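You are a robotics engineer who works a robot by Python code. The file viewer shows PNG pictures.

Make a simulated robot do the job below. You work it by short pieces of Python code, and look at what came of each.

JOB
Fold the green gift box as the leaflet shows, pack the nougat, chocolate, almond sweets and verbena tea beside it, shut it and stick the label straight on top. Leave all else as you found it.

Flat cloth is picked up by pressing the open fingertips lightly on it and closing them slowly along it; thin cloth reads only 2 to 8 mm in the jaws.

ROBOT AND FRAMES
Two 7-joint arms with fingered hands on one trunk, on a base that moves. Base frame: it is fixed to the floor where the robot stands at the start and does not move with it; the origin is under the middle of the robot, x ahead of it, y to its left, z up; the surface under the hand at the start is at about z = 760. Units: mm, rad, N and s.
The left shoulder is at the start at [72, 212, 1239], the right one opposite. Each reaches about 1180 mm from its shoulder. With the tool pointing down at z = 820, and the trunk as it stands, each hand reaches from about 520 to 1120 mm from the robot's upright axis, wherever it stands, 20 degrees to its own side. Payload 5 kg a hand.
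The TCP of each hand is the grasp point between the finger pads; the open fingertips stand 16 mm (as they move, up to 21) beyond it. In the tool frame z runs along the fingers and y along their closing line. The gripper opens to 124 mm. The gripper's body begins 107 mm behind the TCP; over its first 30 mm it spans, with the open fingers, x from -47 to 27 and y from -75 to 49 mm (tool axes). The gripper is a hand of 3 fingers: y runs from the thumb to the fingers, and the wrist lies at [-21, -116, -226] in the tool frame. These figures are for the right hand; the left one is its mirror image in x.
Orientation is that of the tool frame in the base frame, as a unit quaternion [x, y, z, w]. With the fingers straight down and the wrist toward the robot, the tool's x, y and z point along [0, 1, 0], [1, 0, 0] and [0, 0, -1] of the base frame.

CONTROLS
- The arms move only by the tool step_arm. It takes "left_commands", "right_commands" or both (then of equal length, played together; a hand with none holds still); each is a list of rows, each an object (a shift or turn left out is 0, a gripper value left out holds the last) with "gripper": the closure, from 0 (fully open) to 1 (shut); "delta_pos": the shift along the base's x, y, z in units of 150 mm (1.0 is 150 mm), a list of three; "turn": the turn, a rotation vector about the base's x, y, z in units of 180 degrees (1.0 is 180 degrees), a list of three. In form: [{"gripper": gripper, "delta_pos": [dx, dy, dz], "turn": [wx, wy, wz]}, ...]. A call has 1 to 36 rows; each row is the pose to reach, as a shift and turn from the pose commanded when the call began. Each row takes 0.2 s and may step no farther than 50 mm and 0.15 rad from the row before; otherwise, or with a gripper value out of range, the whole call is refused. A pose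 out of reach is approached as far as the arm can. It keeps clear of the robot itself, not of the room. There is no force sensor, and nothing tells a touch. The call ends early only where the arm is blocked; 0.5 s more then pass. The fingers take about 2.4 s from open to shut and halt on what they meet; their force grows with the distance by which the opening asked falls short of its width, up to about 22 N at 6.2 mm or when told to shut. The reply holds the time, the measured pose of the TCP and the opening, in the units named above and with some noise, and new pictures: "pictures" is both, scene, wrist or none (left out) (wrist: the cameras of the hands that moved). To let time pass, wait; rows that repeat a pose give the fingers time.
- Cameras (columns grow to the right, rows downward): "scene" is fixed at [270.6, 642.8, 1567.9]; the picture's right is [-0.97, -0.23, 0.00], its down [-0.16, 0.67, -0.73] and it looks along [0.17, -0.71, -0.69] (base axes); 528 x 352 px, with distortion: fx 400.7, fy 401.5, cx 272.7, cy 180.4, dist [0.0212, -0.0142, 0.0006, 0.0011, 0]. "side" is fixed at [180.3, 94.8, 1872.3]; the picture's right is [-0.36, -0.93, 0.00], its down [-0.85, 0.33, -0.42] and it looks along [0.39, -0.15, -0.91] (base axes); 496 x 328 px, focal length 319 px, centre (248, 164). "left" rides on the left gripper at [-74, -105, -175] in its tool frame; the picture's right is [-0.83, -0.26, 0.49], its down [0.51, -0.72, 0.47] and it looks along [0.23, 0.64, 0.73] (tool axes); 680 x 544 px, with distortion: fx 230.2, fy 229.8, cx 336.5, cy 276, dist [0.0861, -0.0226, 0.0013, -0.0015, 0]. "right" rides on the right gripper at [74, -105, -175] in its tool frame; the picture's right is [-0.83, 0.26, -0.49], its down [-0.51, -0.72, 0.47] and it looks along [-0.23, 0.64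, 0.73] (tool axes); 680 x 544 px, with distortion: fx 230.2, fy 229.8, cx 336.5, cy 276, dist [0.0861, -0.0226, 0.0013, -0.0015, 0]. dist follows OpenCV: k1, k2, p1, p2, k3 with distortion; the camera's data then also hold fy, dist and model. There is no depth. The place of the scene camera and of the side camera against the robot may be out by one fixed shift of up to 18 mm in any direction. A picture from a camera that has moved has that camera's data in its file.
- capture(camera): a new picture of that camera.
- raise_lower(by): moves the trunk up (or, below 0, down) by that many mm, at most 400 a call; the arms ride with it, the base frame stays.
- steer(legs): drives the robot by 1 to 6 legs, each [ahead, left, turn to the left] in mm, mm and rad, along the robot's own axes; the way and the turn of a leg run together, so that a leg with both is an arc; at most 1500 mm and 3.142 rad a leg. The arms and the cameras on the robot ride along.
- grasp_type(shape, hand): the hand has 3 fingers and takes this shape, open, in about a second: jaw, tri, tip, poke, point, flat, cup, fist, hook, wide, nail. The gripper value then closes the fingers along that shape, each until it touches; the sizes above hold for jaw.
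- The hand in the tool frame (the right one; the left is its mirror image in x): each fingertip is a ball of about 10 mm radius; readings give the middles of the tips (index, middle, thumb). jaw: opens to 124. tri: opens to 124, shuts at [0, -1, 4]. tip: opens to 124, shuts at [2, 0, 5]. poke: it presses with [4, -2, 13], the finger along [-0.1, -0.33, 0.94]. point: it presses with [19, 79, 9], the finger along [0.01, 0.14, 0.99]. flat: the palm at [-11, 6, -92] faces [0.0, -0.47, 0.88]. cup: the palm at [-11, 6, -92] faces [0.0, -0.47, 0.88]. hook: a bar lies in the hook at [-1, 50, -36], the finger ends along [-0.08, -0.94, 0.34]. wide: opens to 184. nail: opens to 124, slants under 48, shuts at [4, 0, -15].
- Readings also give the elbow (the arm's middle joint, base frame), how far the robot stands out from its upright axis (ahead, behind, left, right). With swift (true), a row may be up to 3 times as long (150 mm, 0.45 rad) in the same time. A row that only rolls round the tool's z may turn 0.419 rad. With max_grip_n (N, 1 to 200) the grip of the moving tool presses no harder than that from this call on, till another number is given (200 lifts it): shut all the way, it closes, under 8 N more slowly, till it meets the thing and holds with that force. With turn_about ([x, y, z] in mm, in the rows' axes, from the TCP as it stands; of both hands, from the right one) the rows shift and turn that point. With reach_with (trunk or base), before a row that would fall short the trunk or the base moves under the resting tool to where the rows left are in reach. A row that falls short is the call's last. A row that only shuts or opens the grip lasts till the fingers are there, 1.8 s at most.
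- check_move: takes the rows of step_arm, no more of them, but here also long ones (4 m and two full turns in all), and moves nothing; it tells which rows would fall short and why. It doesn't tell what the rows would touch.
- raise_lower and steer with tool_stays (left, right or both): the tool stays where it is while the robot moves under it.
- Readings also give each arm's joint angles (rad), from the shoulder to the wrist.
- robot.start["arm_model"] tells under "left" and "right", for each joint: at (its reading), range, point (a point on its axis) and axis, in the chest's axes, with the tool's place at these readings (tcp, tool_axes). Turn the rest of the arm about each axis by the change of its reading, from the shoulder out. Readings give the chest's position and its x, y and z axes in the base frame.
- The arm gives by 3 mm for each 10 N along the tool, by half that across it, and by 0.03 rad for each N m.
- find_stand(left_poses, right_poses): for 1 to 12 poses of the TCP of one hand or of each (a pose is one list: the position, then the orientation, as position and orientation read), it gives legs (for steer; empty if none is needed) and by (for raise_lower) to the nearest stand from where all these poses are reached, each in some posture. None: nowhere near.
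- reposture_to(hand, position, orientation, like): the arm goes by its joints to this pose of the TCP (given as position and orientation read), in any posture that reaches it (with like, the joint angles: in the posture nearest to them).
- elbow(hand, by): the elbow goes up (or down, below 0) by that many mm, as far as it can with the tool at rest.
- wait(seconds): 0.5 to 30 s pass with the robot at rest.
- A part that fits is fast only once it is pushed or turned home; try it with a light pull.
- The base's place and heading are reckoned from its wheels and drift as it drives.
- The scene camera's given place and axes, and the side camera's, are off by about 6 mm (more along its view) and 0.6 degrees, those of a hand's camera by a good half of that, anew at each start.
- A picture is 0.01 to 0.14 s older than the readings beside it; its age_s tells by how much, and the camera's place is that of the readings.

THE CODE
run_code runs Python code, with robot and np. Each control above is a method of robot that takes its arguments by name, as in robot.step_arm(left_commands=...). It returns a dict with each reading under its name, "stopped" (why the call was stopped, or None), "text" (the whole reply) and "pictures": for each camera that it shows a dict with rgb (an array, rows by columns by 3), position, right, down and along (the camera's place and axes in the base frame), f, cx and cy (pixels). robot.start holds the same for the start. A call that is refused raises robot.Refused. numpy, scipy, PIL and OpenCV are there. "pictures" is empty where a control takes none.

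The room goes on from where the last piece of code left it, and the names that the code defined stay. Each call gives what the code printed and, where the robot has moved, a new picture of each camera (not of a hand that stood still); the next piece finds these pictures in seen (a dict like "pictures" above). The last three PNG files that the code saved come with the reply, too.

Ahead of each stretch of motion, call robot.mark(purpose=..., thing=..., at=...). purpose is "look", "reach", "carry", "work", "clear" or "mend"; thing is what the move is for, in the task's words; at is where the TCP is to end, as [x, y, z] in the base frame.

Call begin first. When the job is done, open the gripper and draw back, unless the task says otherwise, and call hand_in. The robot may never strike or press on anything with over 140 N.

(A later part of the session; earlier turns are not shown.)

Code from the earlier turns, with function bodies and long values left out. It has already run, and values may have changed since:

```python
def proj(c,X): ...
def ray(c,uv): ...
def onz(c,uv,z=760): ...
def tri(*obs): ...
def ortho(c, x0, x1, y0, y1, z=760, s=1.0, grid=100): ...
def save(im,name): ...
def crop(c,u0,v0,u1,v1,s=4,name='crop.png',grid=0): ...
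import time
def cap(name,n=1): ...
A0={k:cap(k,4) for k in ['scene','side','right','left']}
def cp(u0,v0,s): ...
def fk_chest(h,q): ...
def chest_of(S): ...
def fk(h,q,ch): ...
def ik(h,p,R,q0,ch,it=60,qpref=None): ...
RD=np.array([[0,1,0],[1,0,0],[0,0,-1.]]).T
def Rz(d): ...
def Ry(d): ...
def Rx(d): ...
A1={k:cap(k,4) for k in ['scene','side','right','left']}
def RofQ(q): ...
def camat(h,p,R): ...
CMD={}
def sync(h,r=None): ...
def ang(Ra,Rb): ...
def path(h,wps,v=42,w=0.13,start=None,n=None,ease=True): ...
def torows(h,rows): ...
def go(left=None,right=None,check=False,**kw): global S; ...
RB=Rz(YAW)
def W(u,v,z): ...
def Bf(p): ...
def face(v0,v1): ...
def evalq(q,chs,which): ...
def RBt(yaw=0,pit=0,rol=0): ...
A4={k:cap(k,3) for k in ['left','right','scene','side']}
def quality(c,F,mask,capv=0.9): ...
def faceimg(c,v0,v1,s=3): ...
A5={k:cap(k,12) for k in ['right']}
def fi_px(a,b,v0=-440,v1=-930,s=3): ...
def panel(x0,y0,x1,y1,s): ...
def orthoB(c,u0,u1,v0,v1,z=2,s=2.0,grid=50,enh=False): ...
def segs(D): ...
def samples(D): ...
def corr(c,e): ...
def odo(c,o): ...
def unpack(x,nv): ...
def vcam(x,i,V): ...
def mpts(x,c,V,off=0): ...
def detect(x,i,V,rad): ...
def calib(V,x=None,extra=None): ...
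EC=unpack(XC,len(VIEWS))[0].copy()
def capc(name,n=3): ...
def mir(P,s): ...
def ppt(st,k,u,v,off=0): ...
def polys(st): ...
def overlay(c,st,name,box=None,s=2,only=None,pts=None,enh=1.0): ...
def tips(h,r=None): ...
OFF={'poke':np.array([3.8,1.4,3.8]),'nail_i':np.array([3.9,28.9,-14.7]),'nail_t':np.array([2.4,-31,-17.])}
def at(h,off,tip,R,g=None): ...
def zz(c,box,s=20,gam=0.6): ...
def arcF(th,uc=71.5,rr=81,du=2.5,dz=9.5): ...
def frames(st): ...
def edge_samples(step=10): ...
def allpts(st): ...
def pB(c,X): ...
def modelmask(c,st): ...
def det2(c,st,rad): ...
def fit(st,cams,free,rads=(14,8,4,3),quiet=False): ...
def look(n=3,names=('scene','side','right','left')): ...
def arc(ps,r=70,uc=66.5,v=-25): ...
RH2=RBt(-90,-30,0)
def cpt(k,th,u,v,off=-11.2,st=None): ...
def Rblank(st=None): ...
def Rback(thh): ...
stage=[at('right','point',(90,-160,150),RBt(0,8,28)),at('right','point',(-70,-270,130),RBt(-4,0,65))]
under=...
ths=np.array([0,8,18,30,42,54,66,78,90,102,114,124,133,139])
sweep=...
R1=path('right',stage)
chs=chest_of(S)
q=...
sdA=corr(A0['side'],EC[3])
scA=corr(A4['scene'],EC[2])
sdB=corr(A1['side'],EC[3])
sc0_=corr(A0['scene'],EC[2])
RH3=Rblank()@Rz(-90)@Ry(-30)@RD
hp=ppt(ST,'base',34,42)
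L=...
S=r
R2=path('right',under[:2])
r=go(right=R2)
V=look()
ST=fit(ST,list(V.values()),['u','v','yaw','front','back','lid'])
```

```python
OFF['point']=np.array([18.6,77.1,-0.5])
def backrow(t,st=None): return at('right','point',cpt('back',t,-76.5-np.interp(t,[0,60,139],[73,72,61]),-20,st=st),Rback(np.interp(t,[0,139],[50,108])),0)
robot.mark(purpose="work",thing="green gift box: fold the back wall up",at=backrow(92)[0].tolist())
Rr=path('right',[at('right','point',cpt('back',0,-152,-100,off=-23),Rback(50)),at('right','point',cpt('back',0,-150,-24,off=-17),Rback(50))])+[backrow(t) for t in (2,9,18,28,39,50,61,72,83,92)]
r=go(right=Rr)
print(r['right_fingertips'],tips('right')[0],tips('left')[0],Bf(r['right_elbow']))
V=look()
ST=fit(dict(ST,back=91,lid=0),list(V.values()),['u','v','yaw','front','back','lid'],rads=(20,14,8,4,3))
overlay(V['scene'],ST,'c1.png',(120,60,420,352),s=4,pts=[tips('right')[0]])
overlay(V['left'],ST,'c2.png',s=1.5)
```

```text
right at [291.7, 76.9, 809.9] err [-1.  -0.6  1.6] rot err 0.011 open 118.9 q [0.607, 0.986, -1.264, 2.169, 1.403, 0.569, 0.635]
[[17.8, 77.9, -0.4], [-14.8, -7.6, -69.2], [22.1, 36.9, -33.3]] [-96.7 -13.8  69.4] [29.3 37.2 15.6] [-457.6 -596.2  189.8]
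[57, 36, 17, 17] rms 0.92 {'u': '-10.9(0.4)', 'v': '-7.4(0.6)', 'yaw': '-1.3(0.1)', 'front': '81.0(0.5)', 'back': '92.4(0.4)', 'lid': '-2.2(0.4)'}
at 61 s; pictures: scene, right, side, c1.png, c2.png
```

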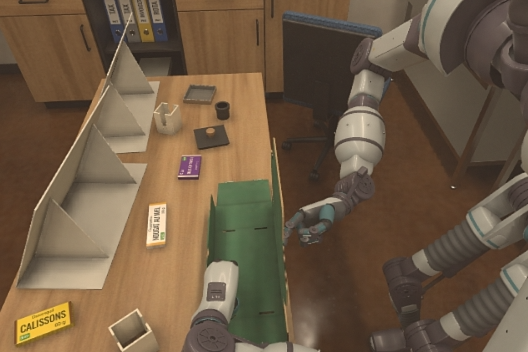

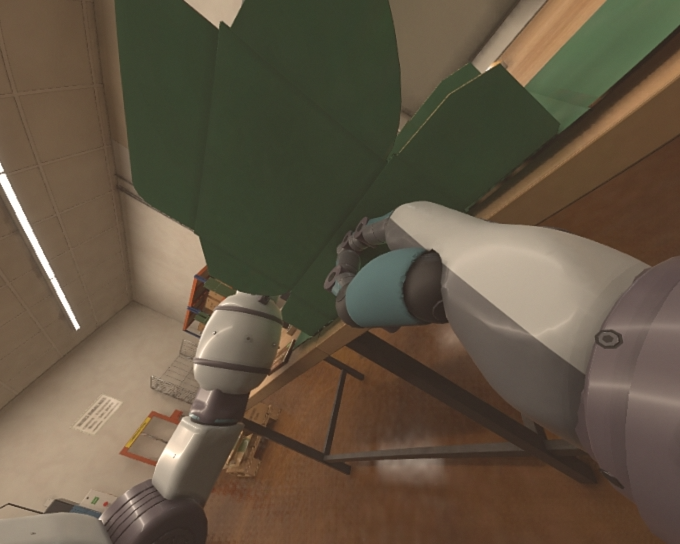

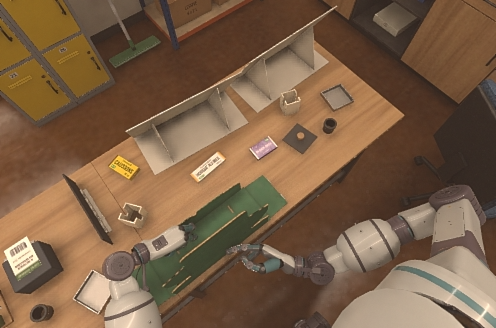

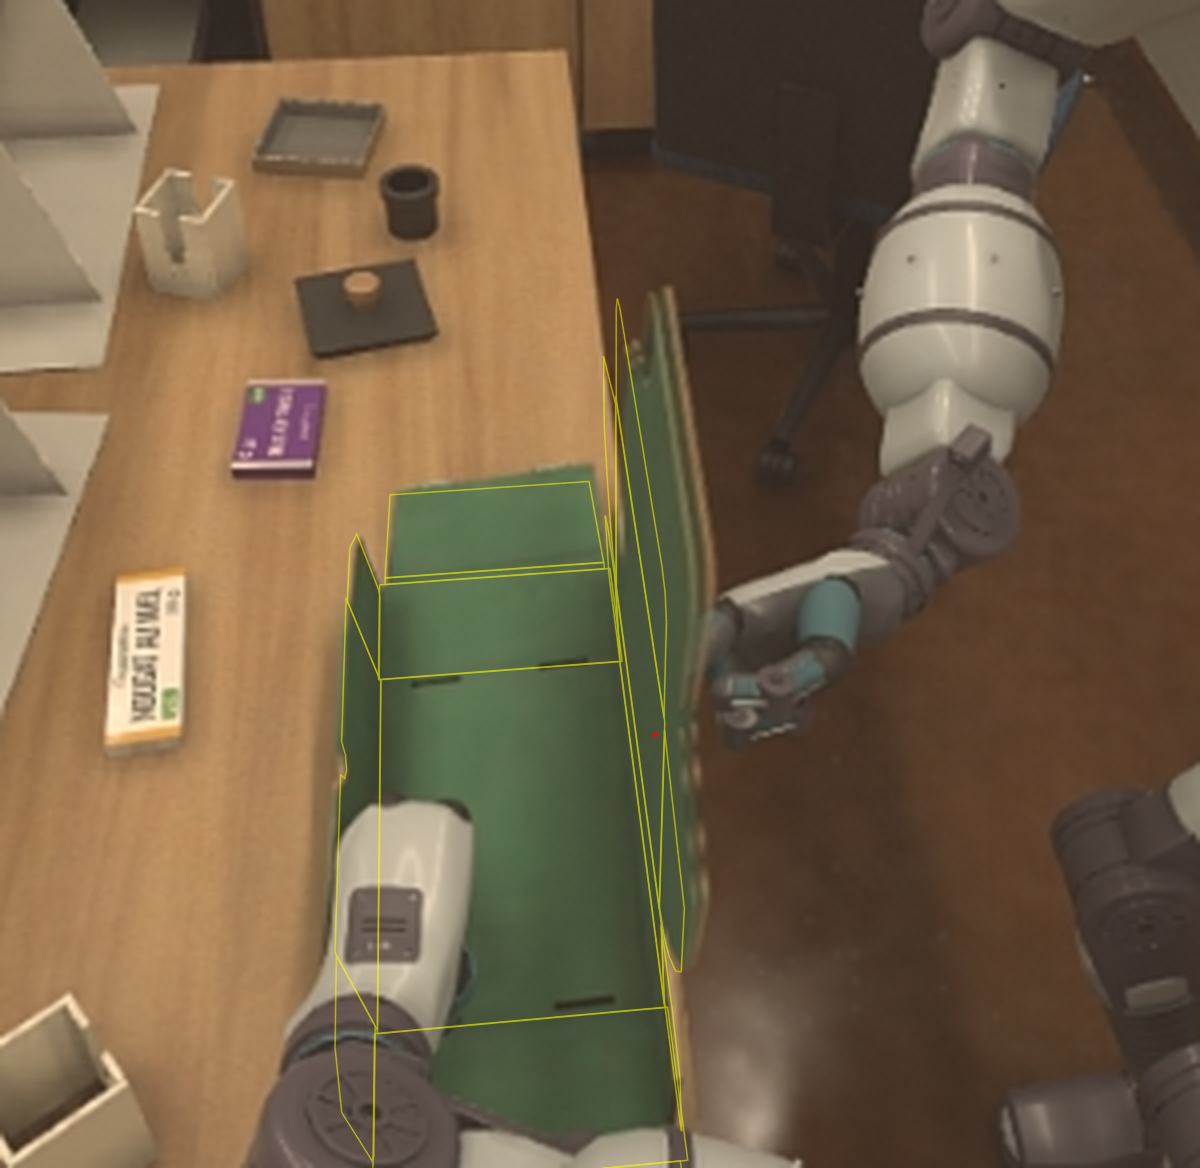

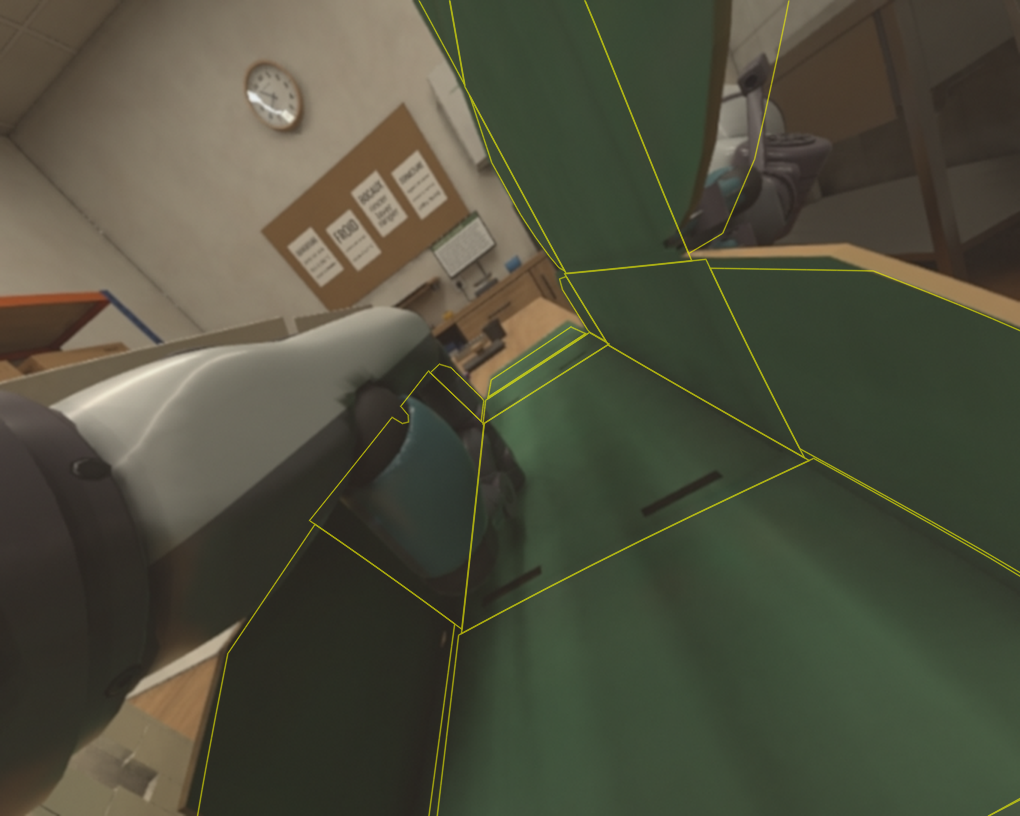

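```python
ST=fit(dict(ST,back=90,lid=-2,pitch=-6,z=8,front=89),list(V.values()),['u','v','yaw','front','back','lid','pitch','z','roll'],rads=(20,14,8,4,3))
overlay(V['scene'],ST,'c1.png',(120,60,420,352),s=4,pts=[tips('right')[0]])
overlay(V['right'],ST,'c2.png',s=2,pts=[tips('right')[0]],enh=1.8)
overlay(V['left'],ST,'c3.png',s=1.5,enh=1.8)
```

```text
[62, 37, 32, 37] rms 0.74 {'u': '-11.6(0.3)', 'v': '-4.9(0.3)', 'yaw': '-1.6(0.1)', 'front': '82.7(0.4)', 'back': '93.1(0.4)', 'lid': '-4.1(0.5)', 'pitch': '-2.5(0.2)', 'z': '4.7(0.3)', 'roll': '-0.7(0.1)'}
at 61 s; pictures: c1.png, c2.png, c3.png
```

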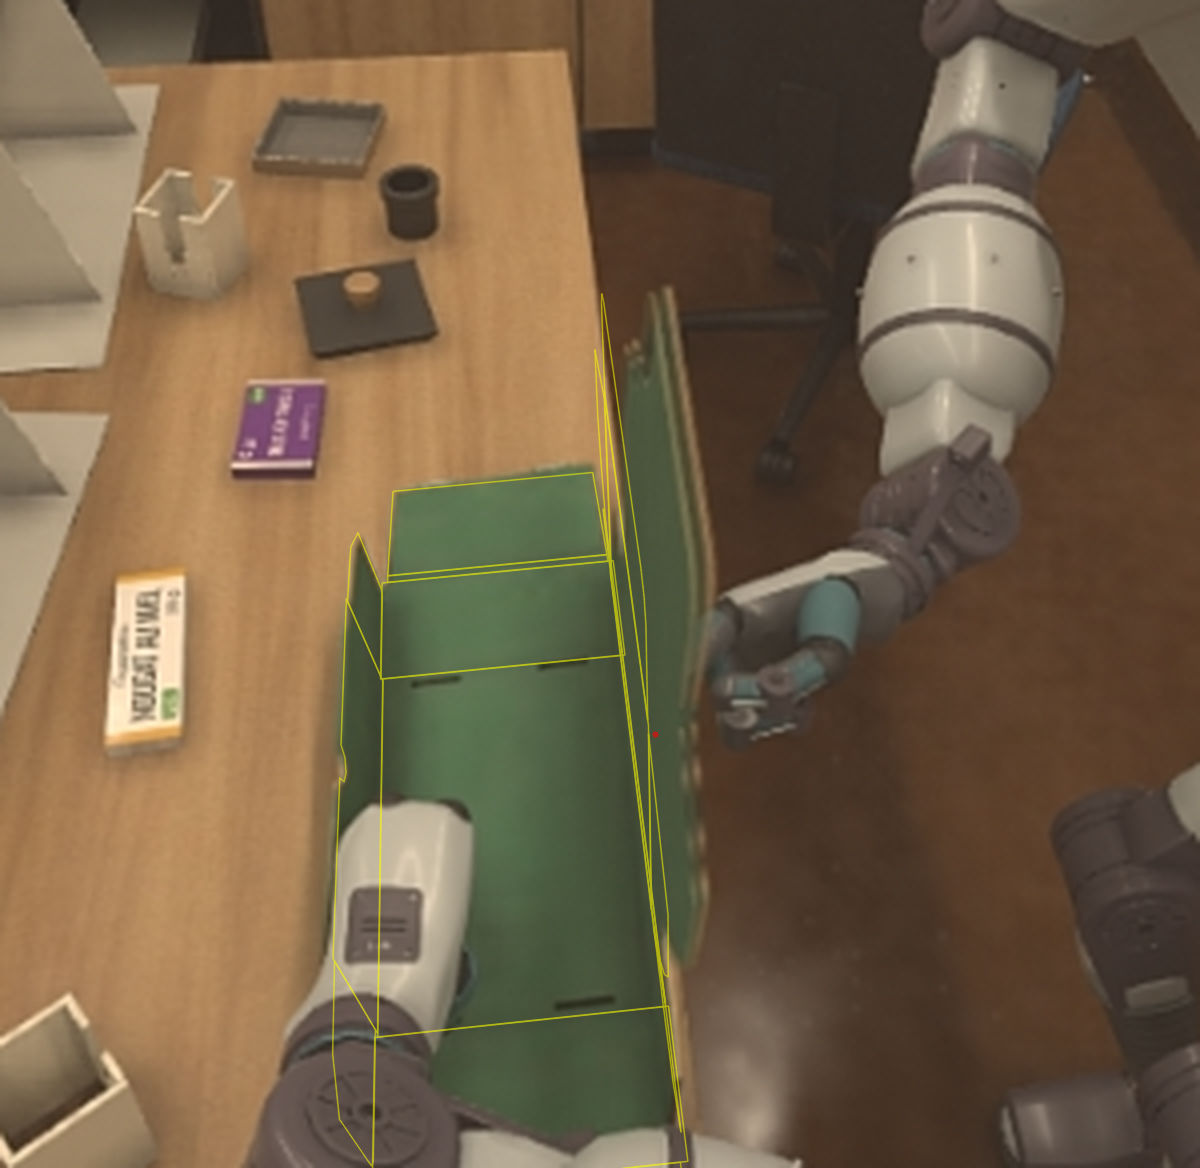

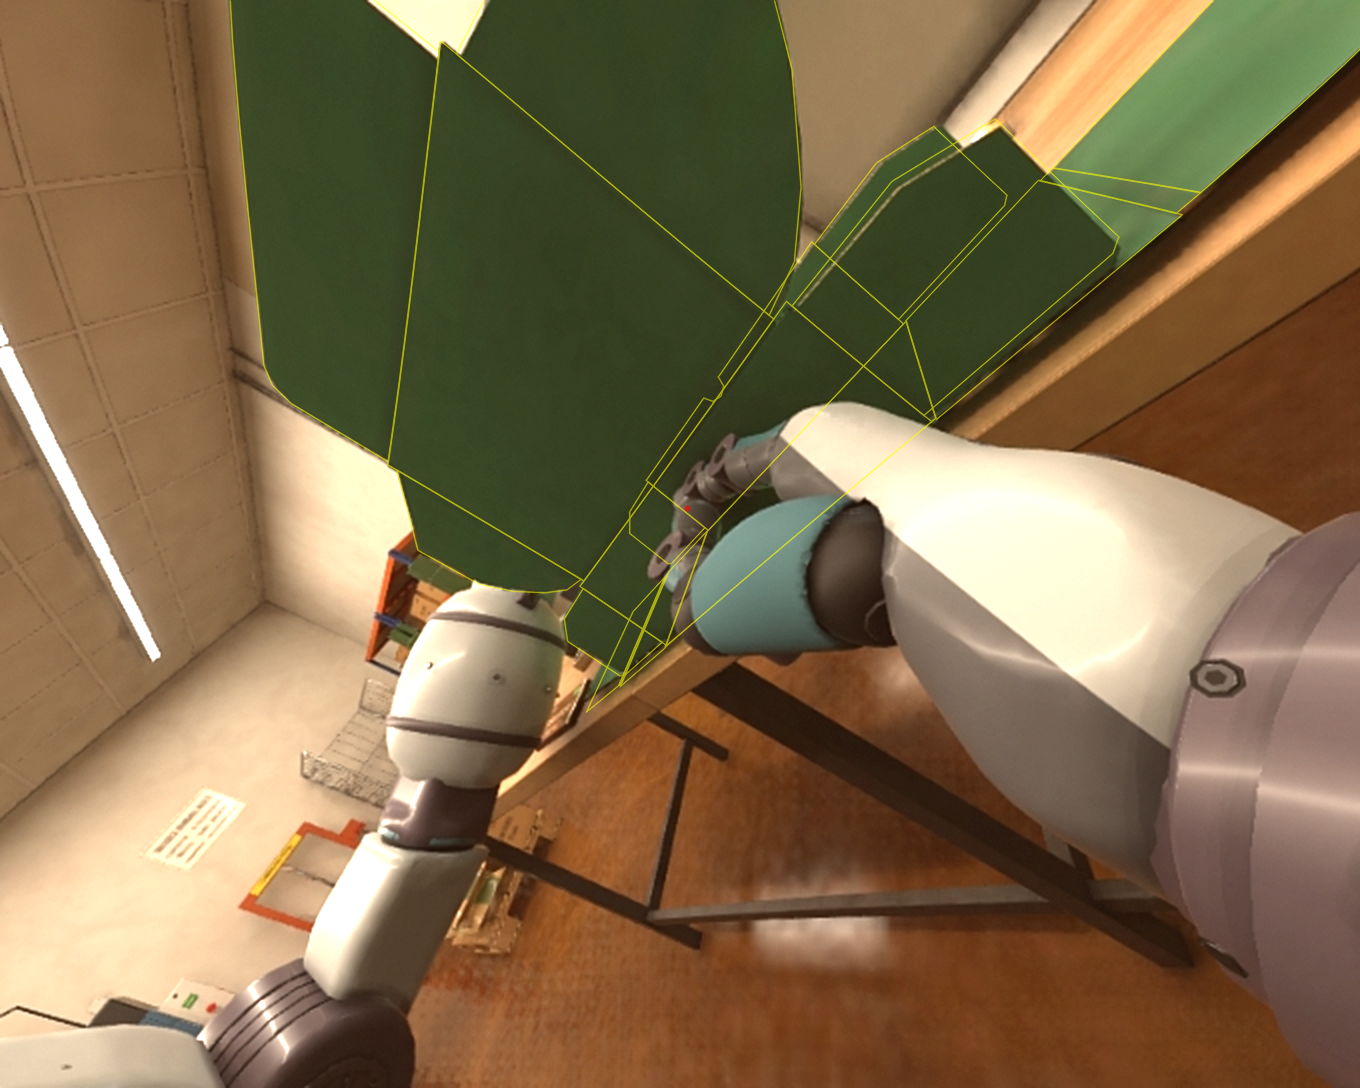

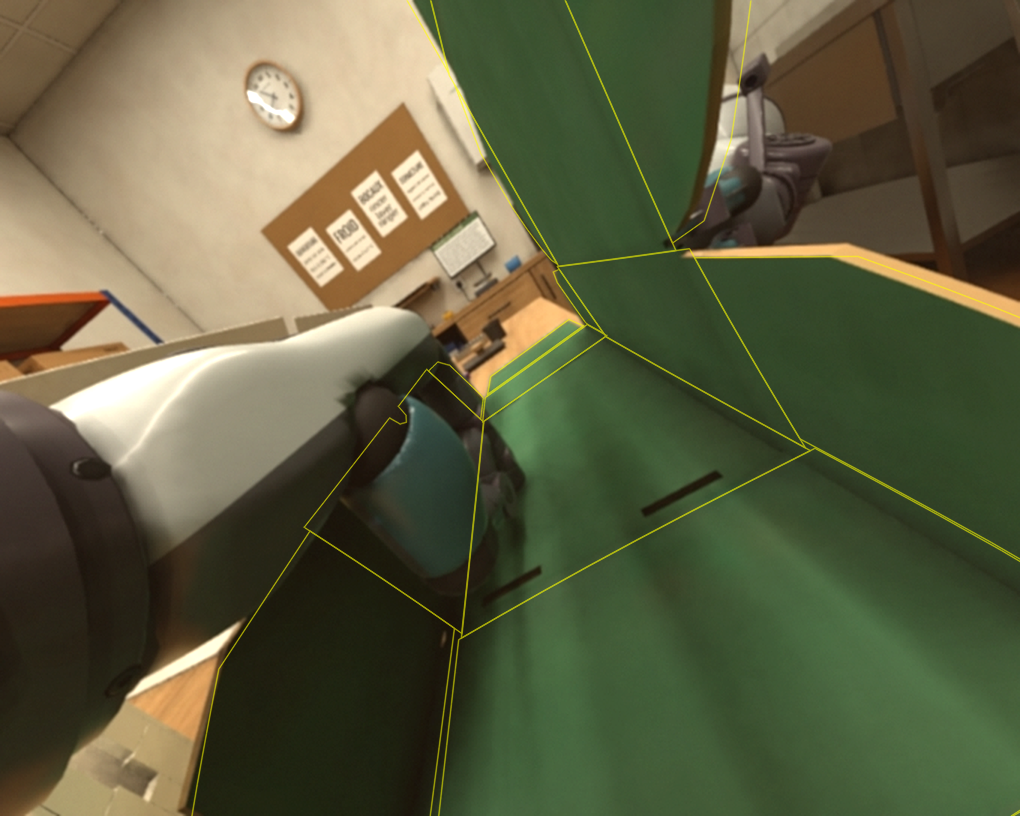

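```python
r=robot.capture(camera='scene'); print(r.keys())
V=look()
ST=fit(ST,list(V.values()),['u','v','yaw','front','back','lid','pitch','z','roll'],rads=(14,8,4,3))
overlay(V['scene'],ST,'c1.png',(120,60,420,352),s=4,pts=[tips('right')[0]])
overlay(V['side'],ST,'c2.png',(100,150,330,328),s=5)
print(r['text'])
```

```text
dict_keys(['stopped', 'text', 'taken', 'pictures'])
[93, 42, 30, 37] rms 0.67 {'u': '-7.6(0.3)', 'v': '-4.8(0.2)', 'yaw': '-2.1(0.1)', 'front': '88.7(0.4)', 'back': '89.6(0.4)', 'lid': '-0.4(0.4)', 'pitch': '-2.4(0.2)', 'z': '4.1(0.3)', 'roll': '-0.6(0.1)'}
taken
at 61 s; pictures: c1.png, c2.png
```

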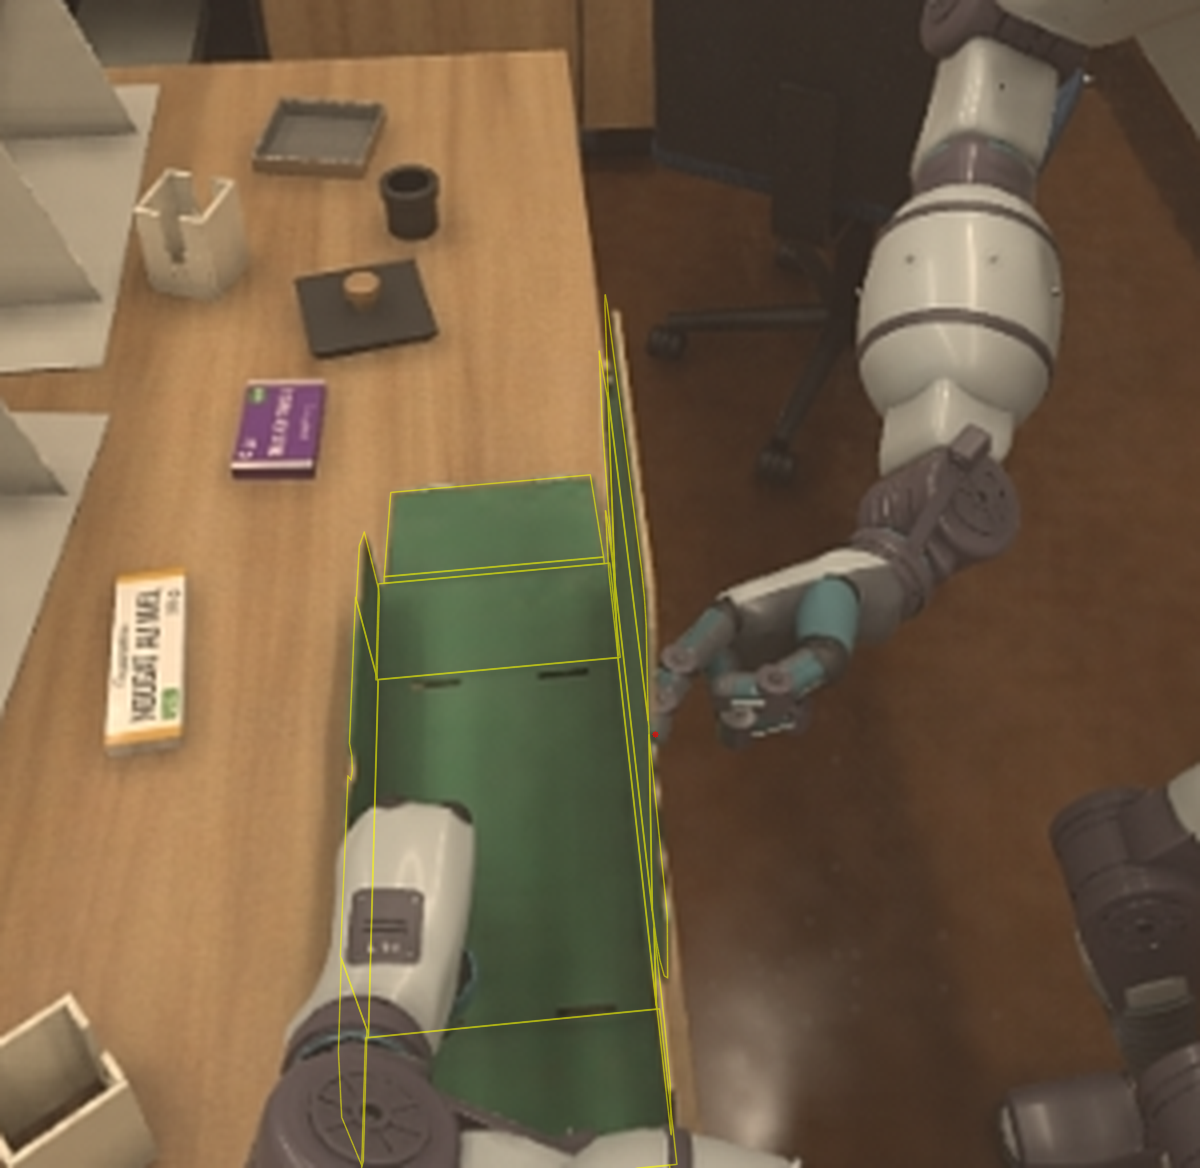

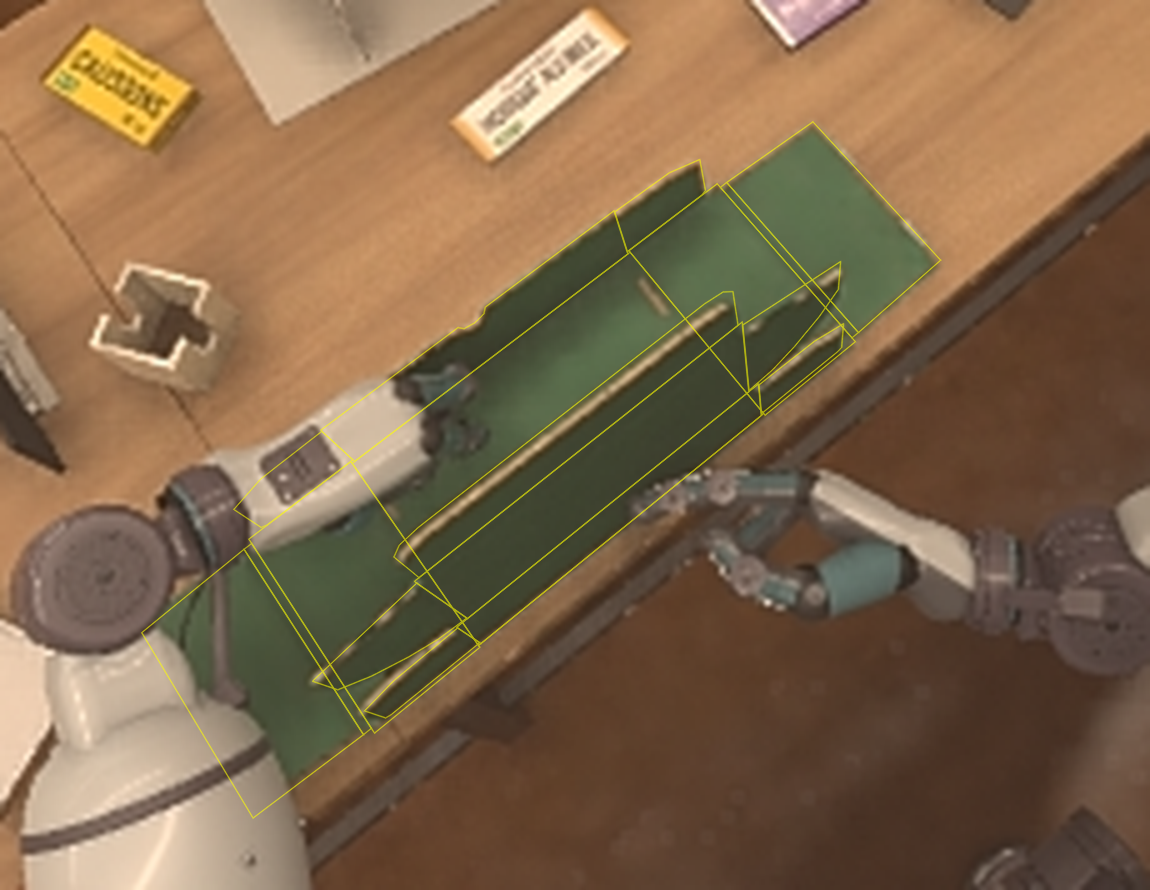

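```python
def look(n=3,names=('scene','side','right','left')):
    time.sleep(1.0)
    return {k:capc(k,n) for k in names}
st=dict(ST,pitch=0,z=0,roll=0,u=-8.5,v=-3.5,yaw=-2.3); ST=st
def backrow2(t,s_): return at('right','point',cpt('back',t,-76.5-s_,-12),Rback(np.interp(t,[0,139],[50,108])),0)
Rr=[backrow2(t,s_) for t,s_ in ((98,63),(107,61),(116,60),(124,59),(131,58),(136,57.5),(139,57))]
robot.mark(purpose="work",thing="green gift box: crease the back wall past square",at=Rr[-1][0].tolist())
r=go(right=Rr)
t0=tips('right')[0]; print(r['right_fingertips'],t0,tips('left')[0],'wanted',cpt('back',139,-76.5-57,-12))
V=look()
st=fit(dict(ST,back=138,lid=-45),list(V.values()),['u','v','yaw','front','back','lid','dustL'],rads=(25,14,8,4,3))
overlay(V['scene'],st,'c1.png',(120,60,420,352),s=4,pts=[t0])
overlay(V['right'],st,'c2.png',s=2,pts=[t0],enh=1.8)
```

```text
right at [333.3, 86.8, 816.8] err [-1.6 -3.3  3.7] rot err 0.019 open 118.9 q [0.716, 1.025, -1.237, 2.236, 2.012, 0.393, 0.408]
[[21.1, 73.5, 0.7], [-14.8, -7.6, -69.2], [22.1, 36.9, -33.3]] [-54.9 -15.4  55.6] [27. 34. 12.] wanted [-49.8 -13.9  47. ]
[98, 116, 38, 85] rms 0.71 {'u': '-8.7(0.1)', 'v': '-1.4(0.3)', 'yaw': '-2.4(0.0)', 'front': '86.7(1.0)', 'back': '130.2(0.3)', 'lid': '-8.9(0.4)', 'dustL': '-1.6(0.3)'}
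at 63 s; pictures: scene, right, side, c1.png, c2.png
```

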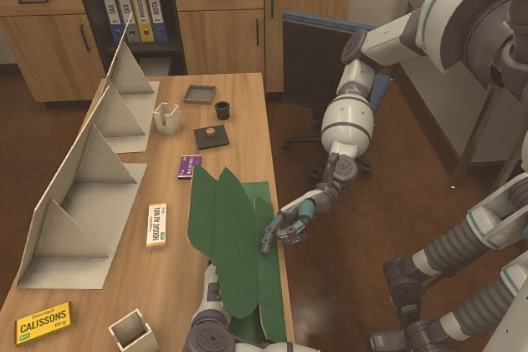

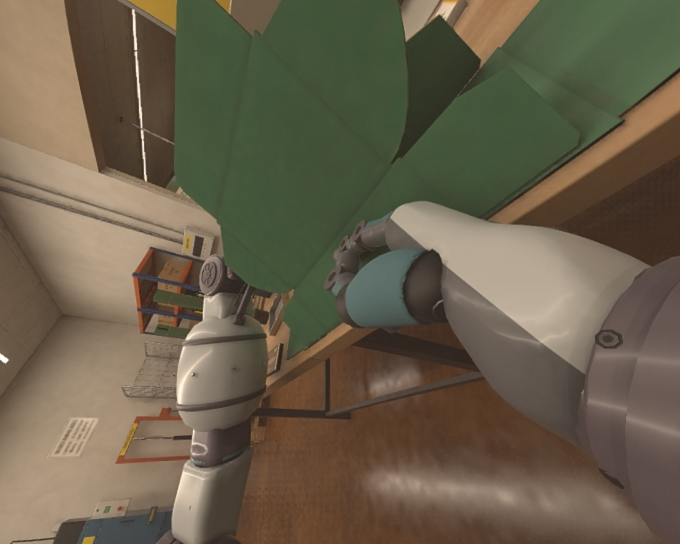

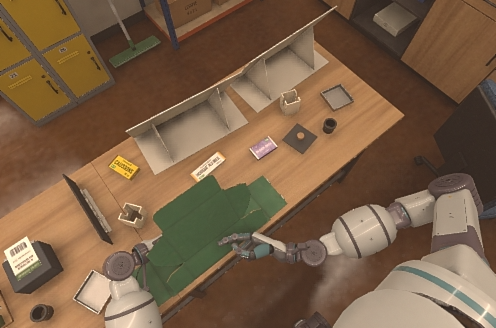

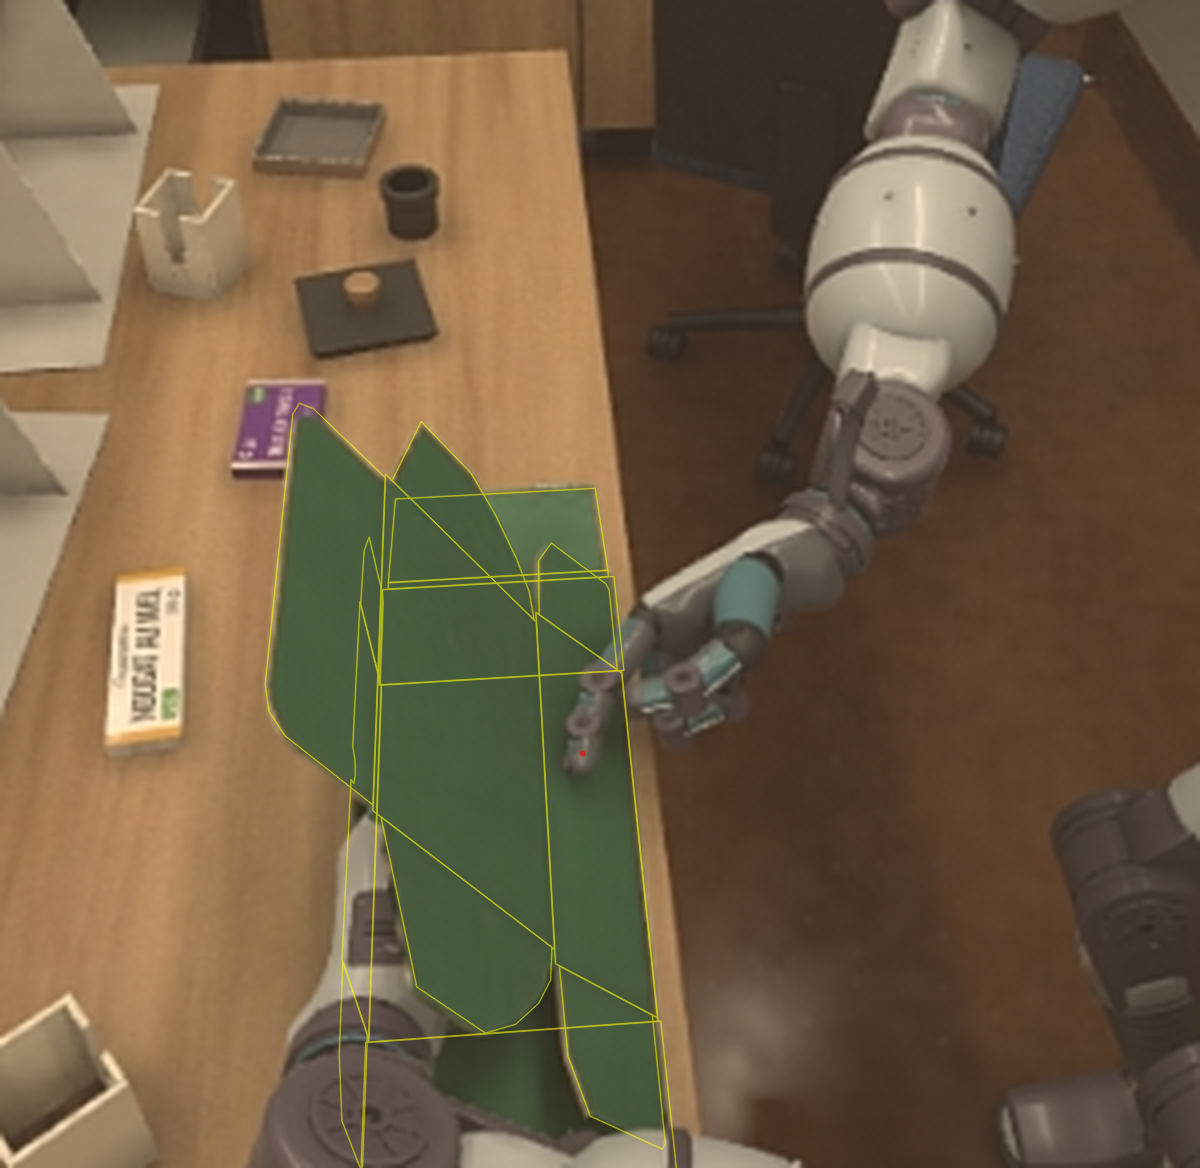

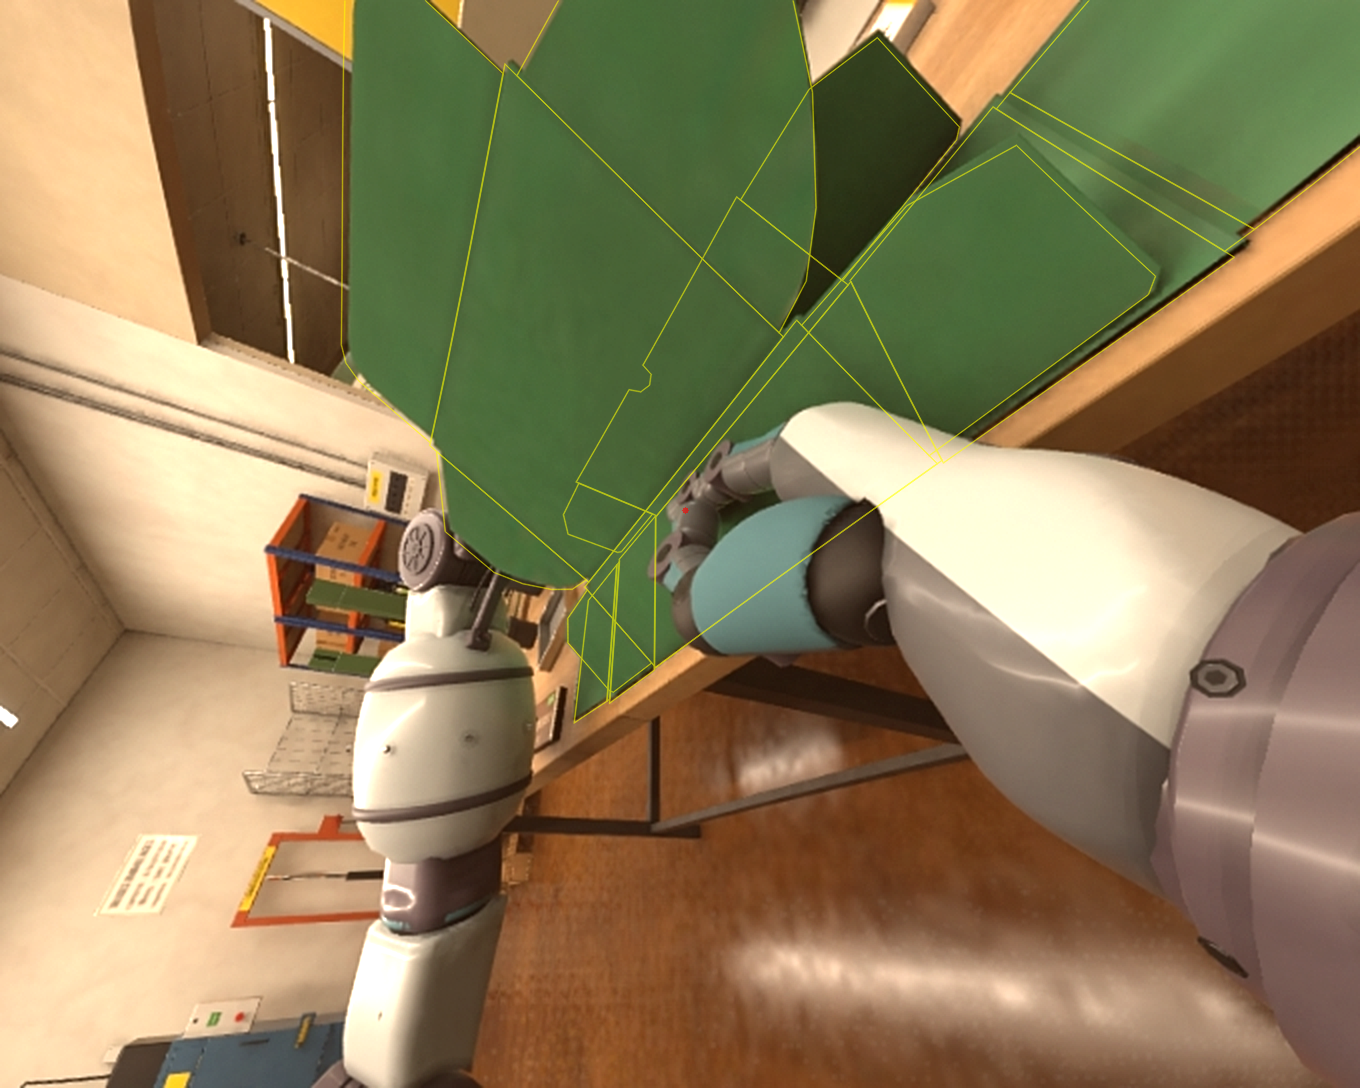

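```python
ST=dict(st,back=130,front=89)
Rr=[backrow2(t,s_) for t,s_ in ((144,58),(148.5,59))]
r=go(right=Rr)
t0=tips('right')[0]; print(r['right_fingertips'],t0,tips('left')[0])
V=look()
st=fit(dict(ST,back=136,lid=-24),list(V.values()),['u','v','yaw','front','back','lid','dustL'],rads=(25,14,8,4,3))
overlay(V['scene'],st,'c1.png',(120,60,420,352),s=4,pts=[t0])
```

```text
right at [340.5, 92.4, 814.6] err [-1.8 -2.4  7. ] rot err 0.032 open 118.9 q [0.721, 1.011, -1.234, 2.22, 2.011, 0.393, 0.407]
[[18.2, 73.9, 0.5], [-14.8, -7.6, -69.2], [22.1, 36.9, -33.3]] [-46.7 -13.3  51.4] [27.7 36.4 11.1]
[97, 117, 32, 89] rms 0.71 {'u': '-6.7(0.1)', 'v': '-1.7(0.2)', 'yaw': '-1.7(0.0)', 'front': '96.0(1.1)', 'back': '136.1(0.3)', 'lid': '-21.1(0.4)', 'dustL': '-1.7(0.2)'}
at 64 s; pictures: scene, right, side, c1.png
```

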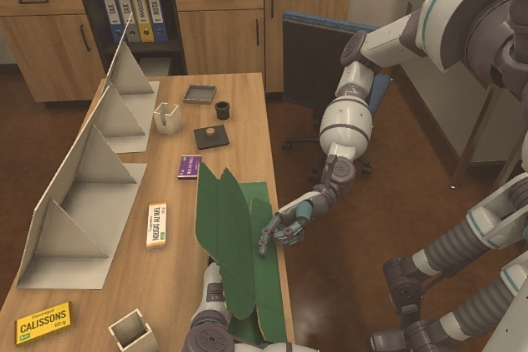

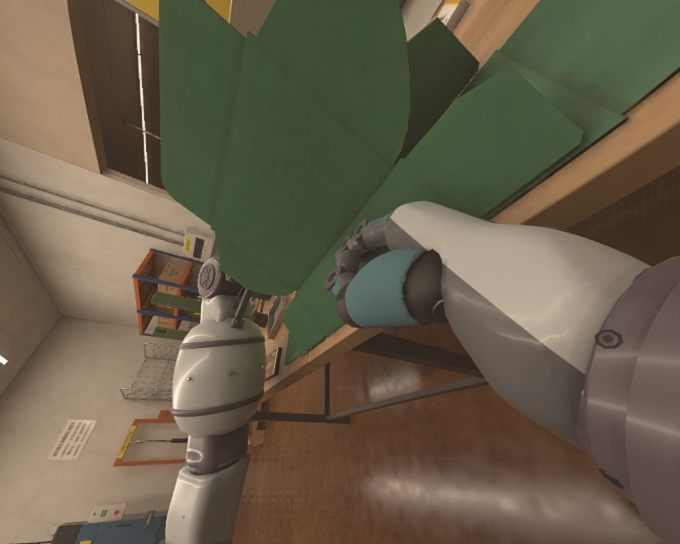

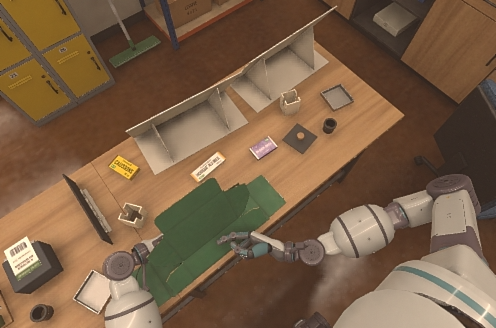

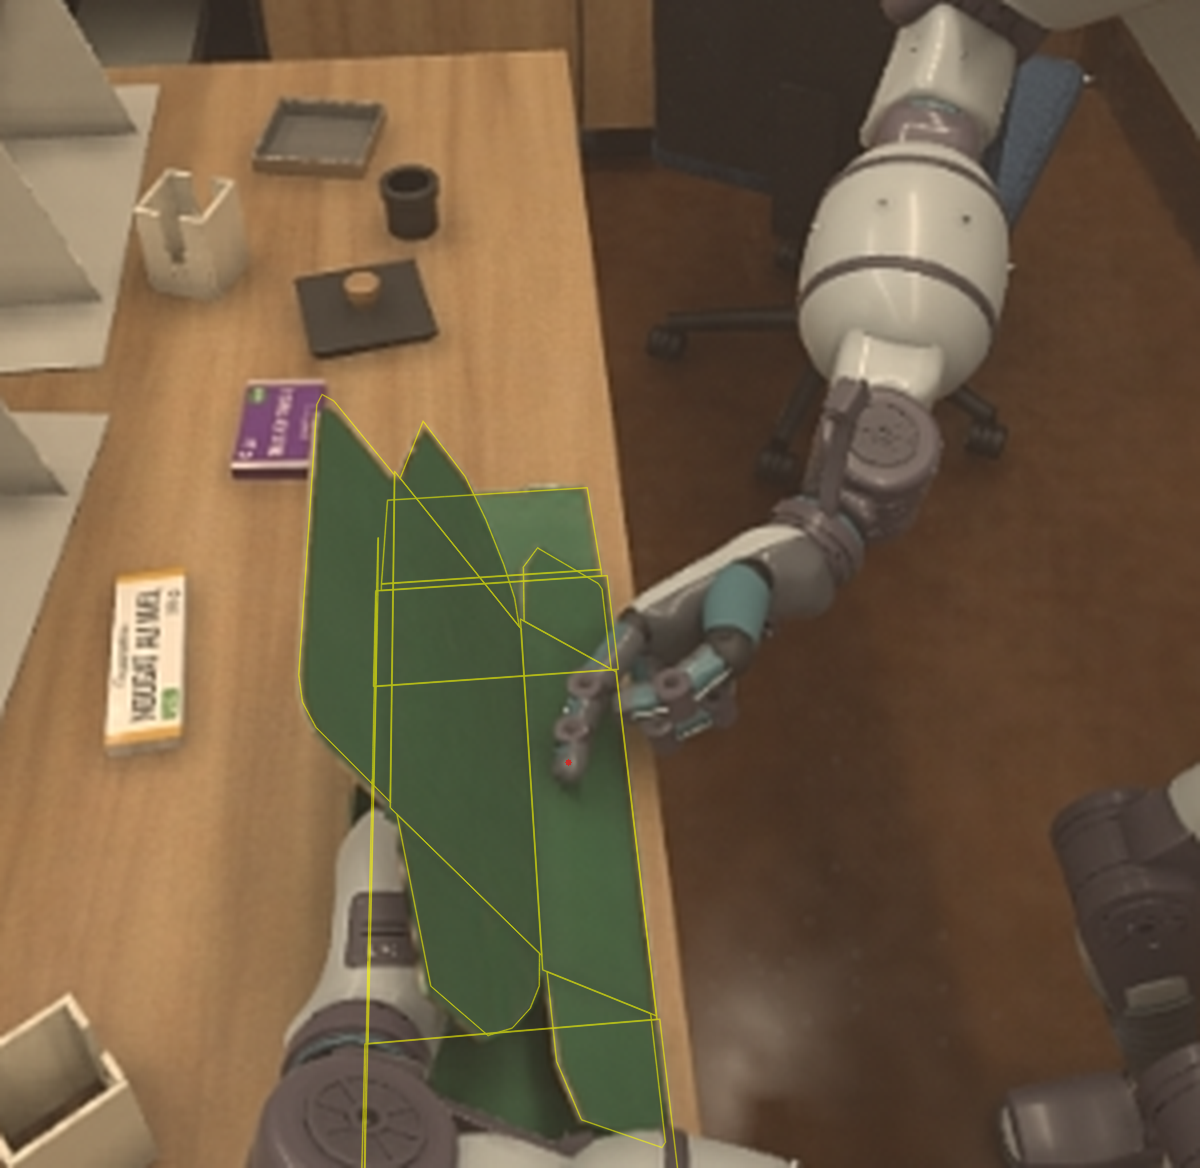

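```python
Rr=[backrow2(152,60),backrow2(152.5,60)]
ST=dict(st,front=89)
Rr+=[backrow2(t,s_) for t,s_ in ((138,60),(124,61),(110,63),(96,65),(84,66))]
Rr+=path('right',[at('right','point',(-128,-70,62),Rback(88))],start=list(Rr[-1]),n=2)
r=go(right=Rr)
t0=tips('right')[0]; print(r['right_fingertips'],t0,tips('left')[0])
V=look()
ST=fit(dict(ST,back=89,lid=-3,dustL=0),list(V.values()),['u','v','yaw','front','back','lid','dustL'],rads=(25,14,8,4,3))
overlay(V['scene'],ST,'c1.png',(120,60,420,352),s=4,pts=[t0])
overlay(V['side'],ST,'c2.png',(100,150,330,328),s=5)
```

```text
right at [284.3, 10.4, 800.7] err [ 1.3 -0.4 -0. ] rot err 0.003 open 0.0 q [0.572, 1.121, -1.276, 2.157, 1.157, 0.632, 0.888]
[[19.1, 77.7, -0.1], [-14.8, -7.6, -69.2], [22.1, 36.9, -33.3]] [-126.4  -70.5   62.7] [26.5 41.2  9.6]
[147, 60, 65, 28] rms 0.86 {'u': '-1.8(0.3)', 'v': '-2.5(0.2)', 'yaw': '-0.6(0.1)', 'front': '89.3(0.4)', 'back': '90.9(0.3)', 'lid': '3.6(0.4)', 'dustL': '1.3(0.5)'}
at 66 s; pictures: scene, right, side, c1.png, c2.png
```

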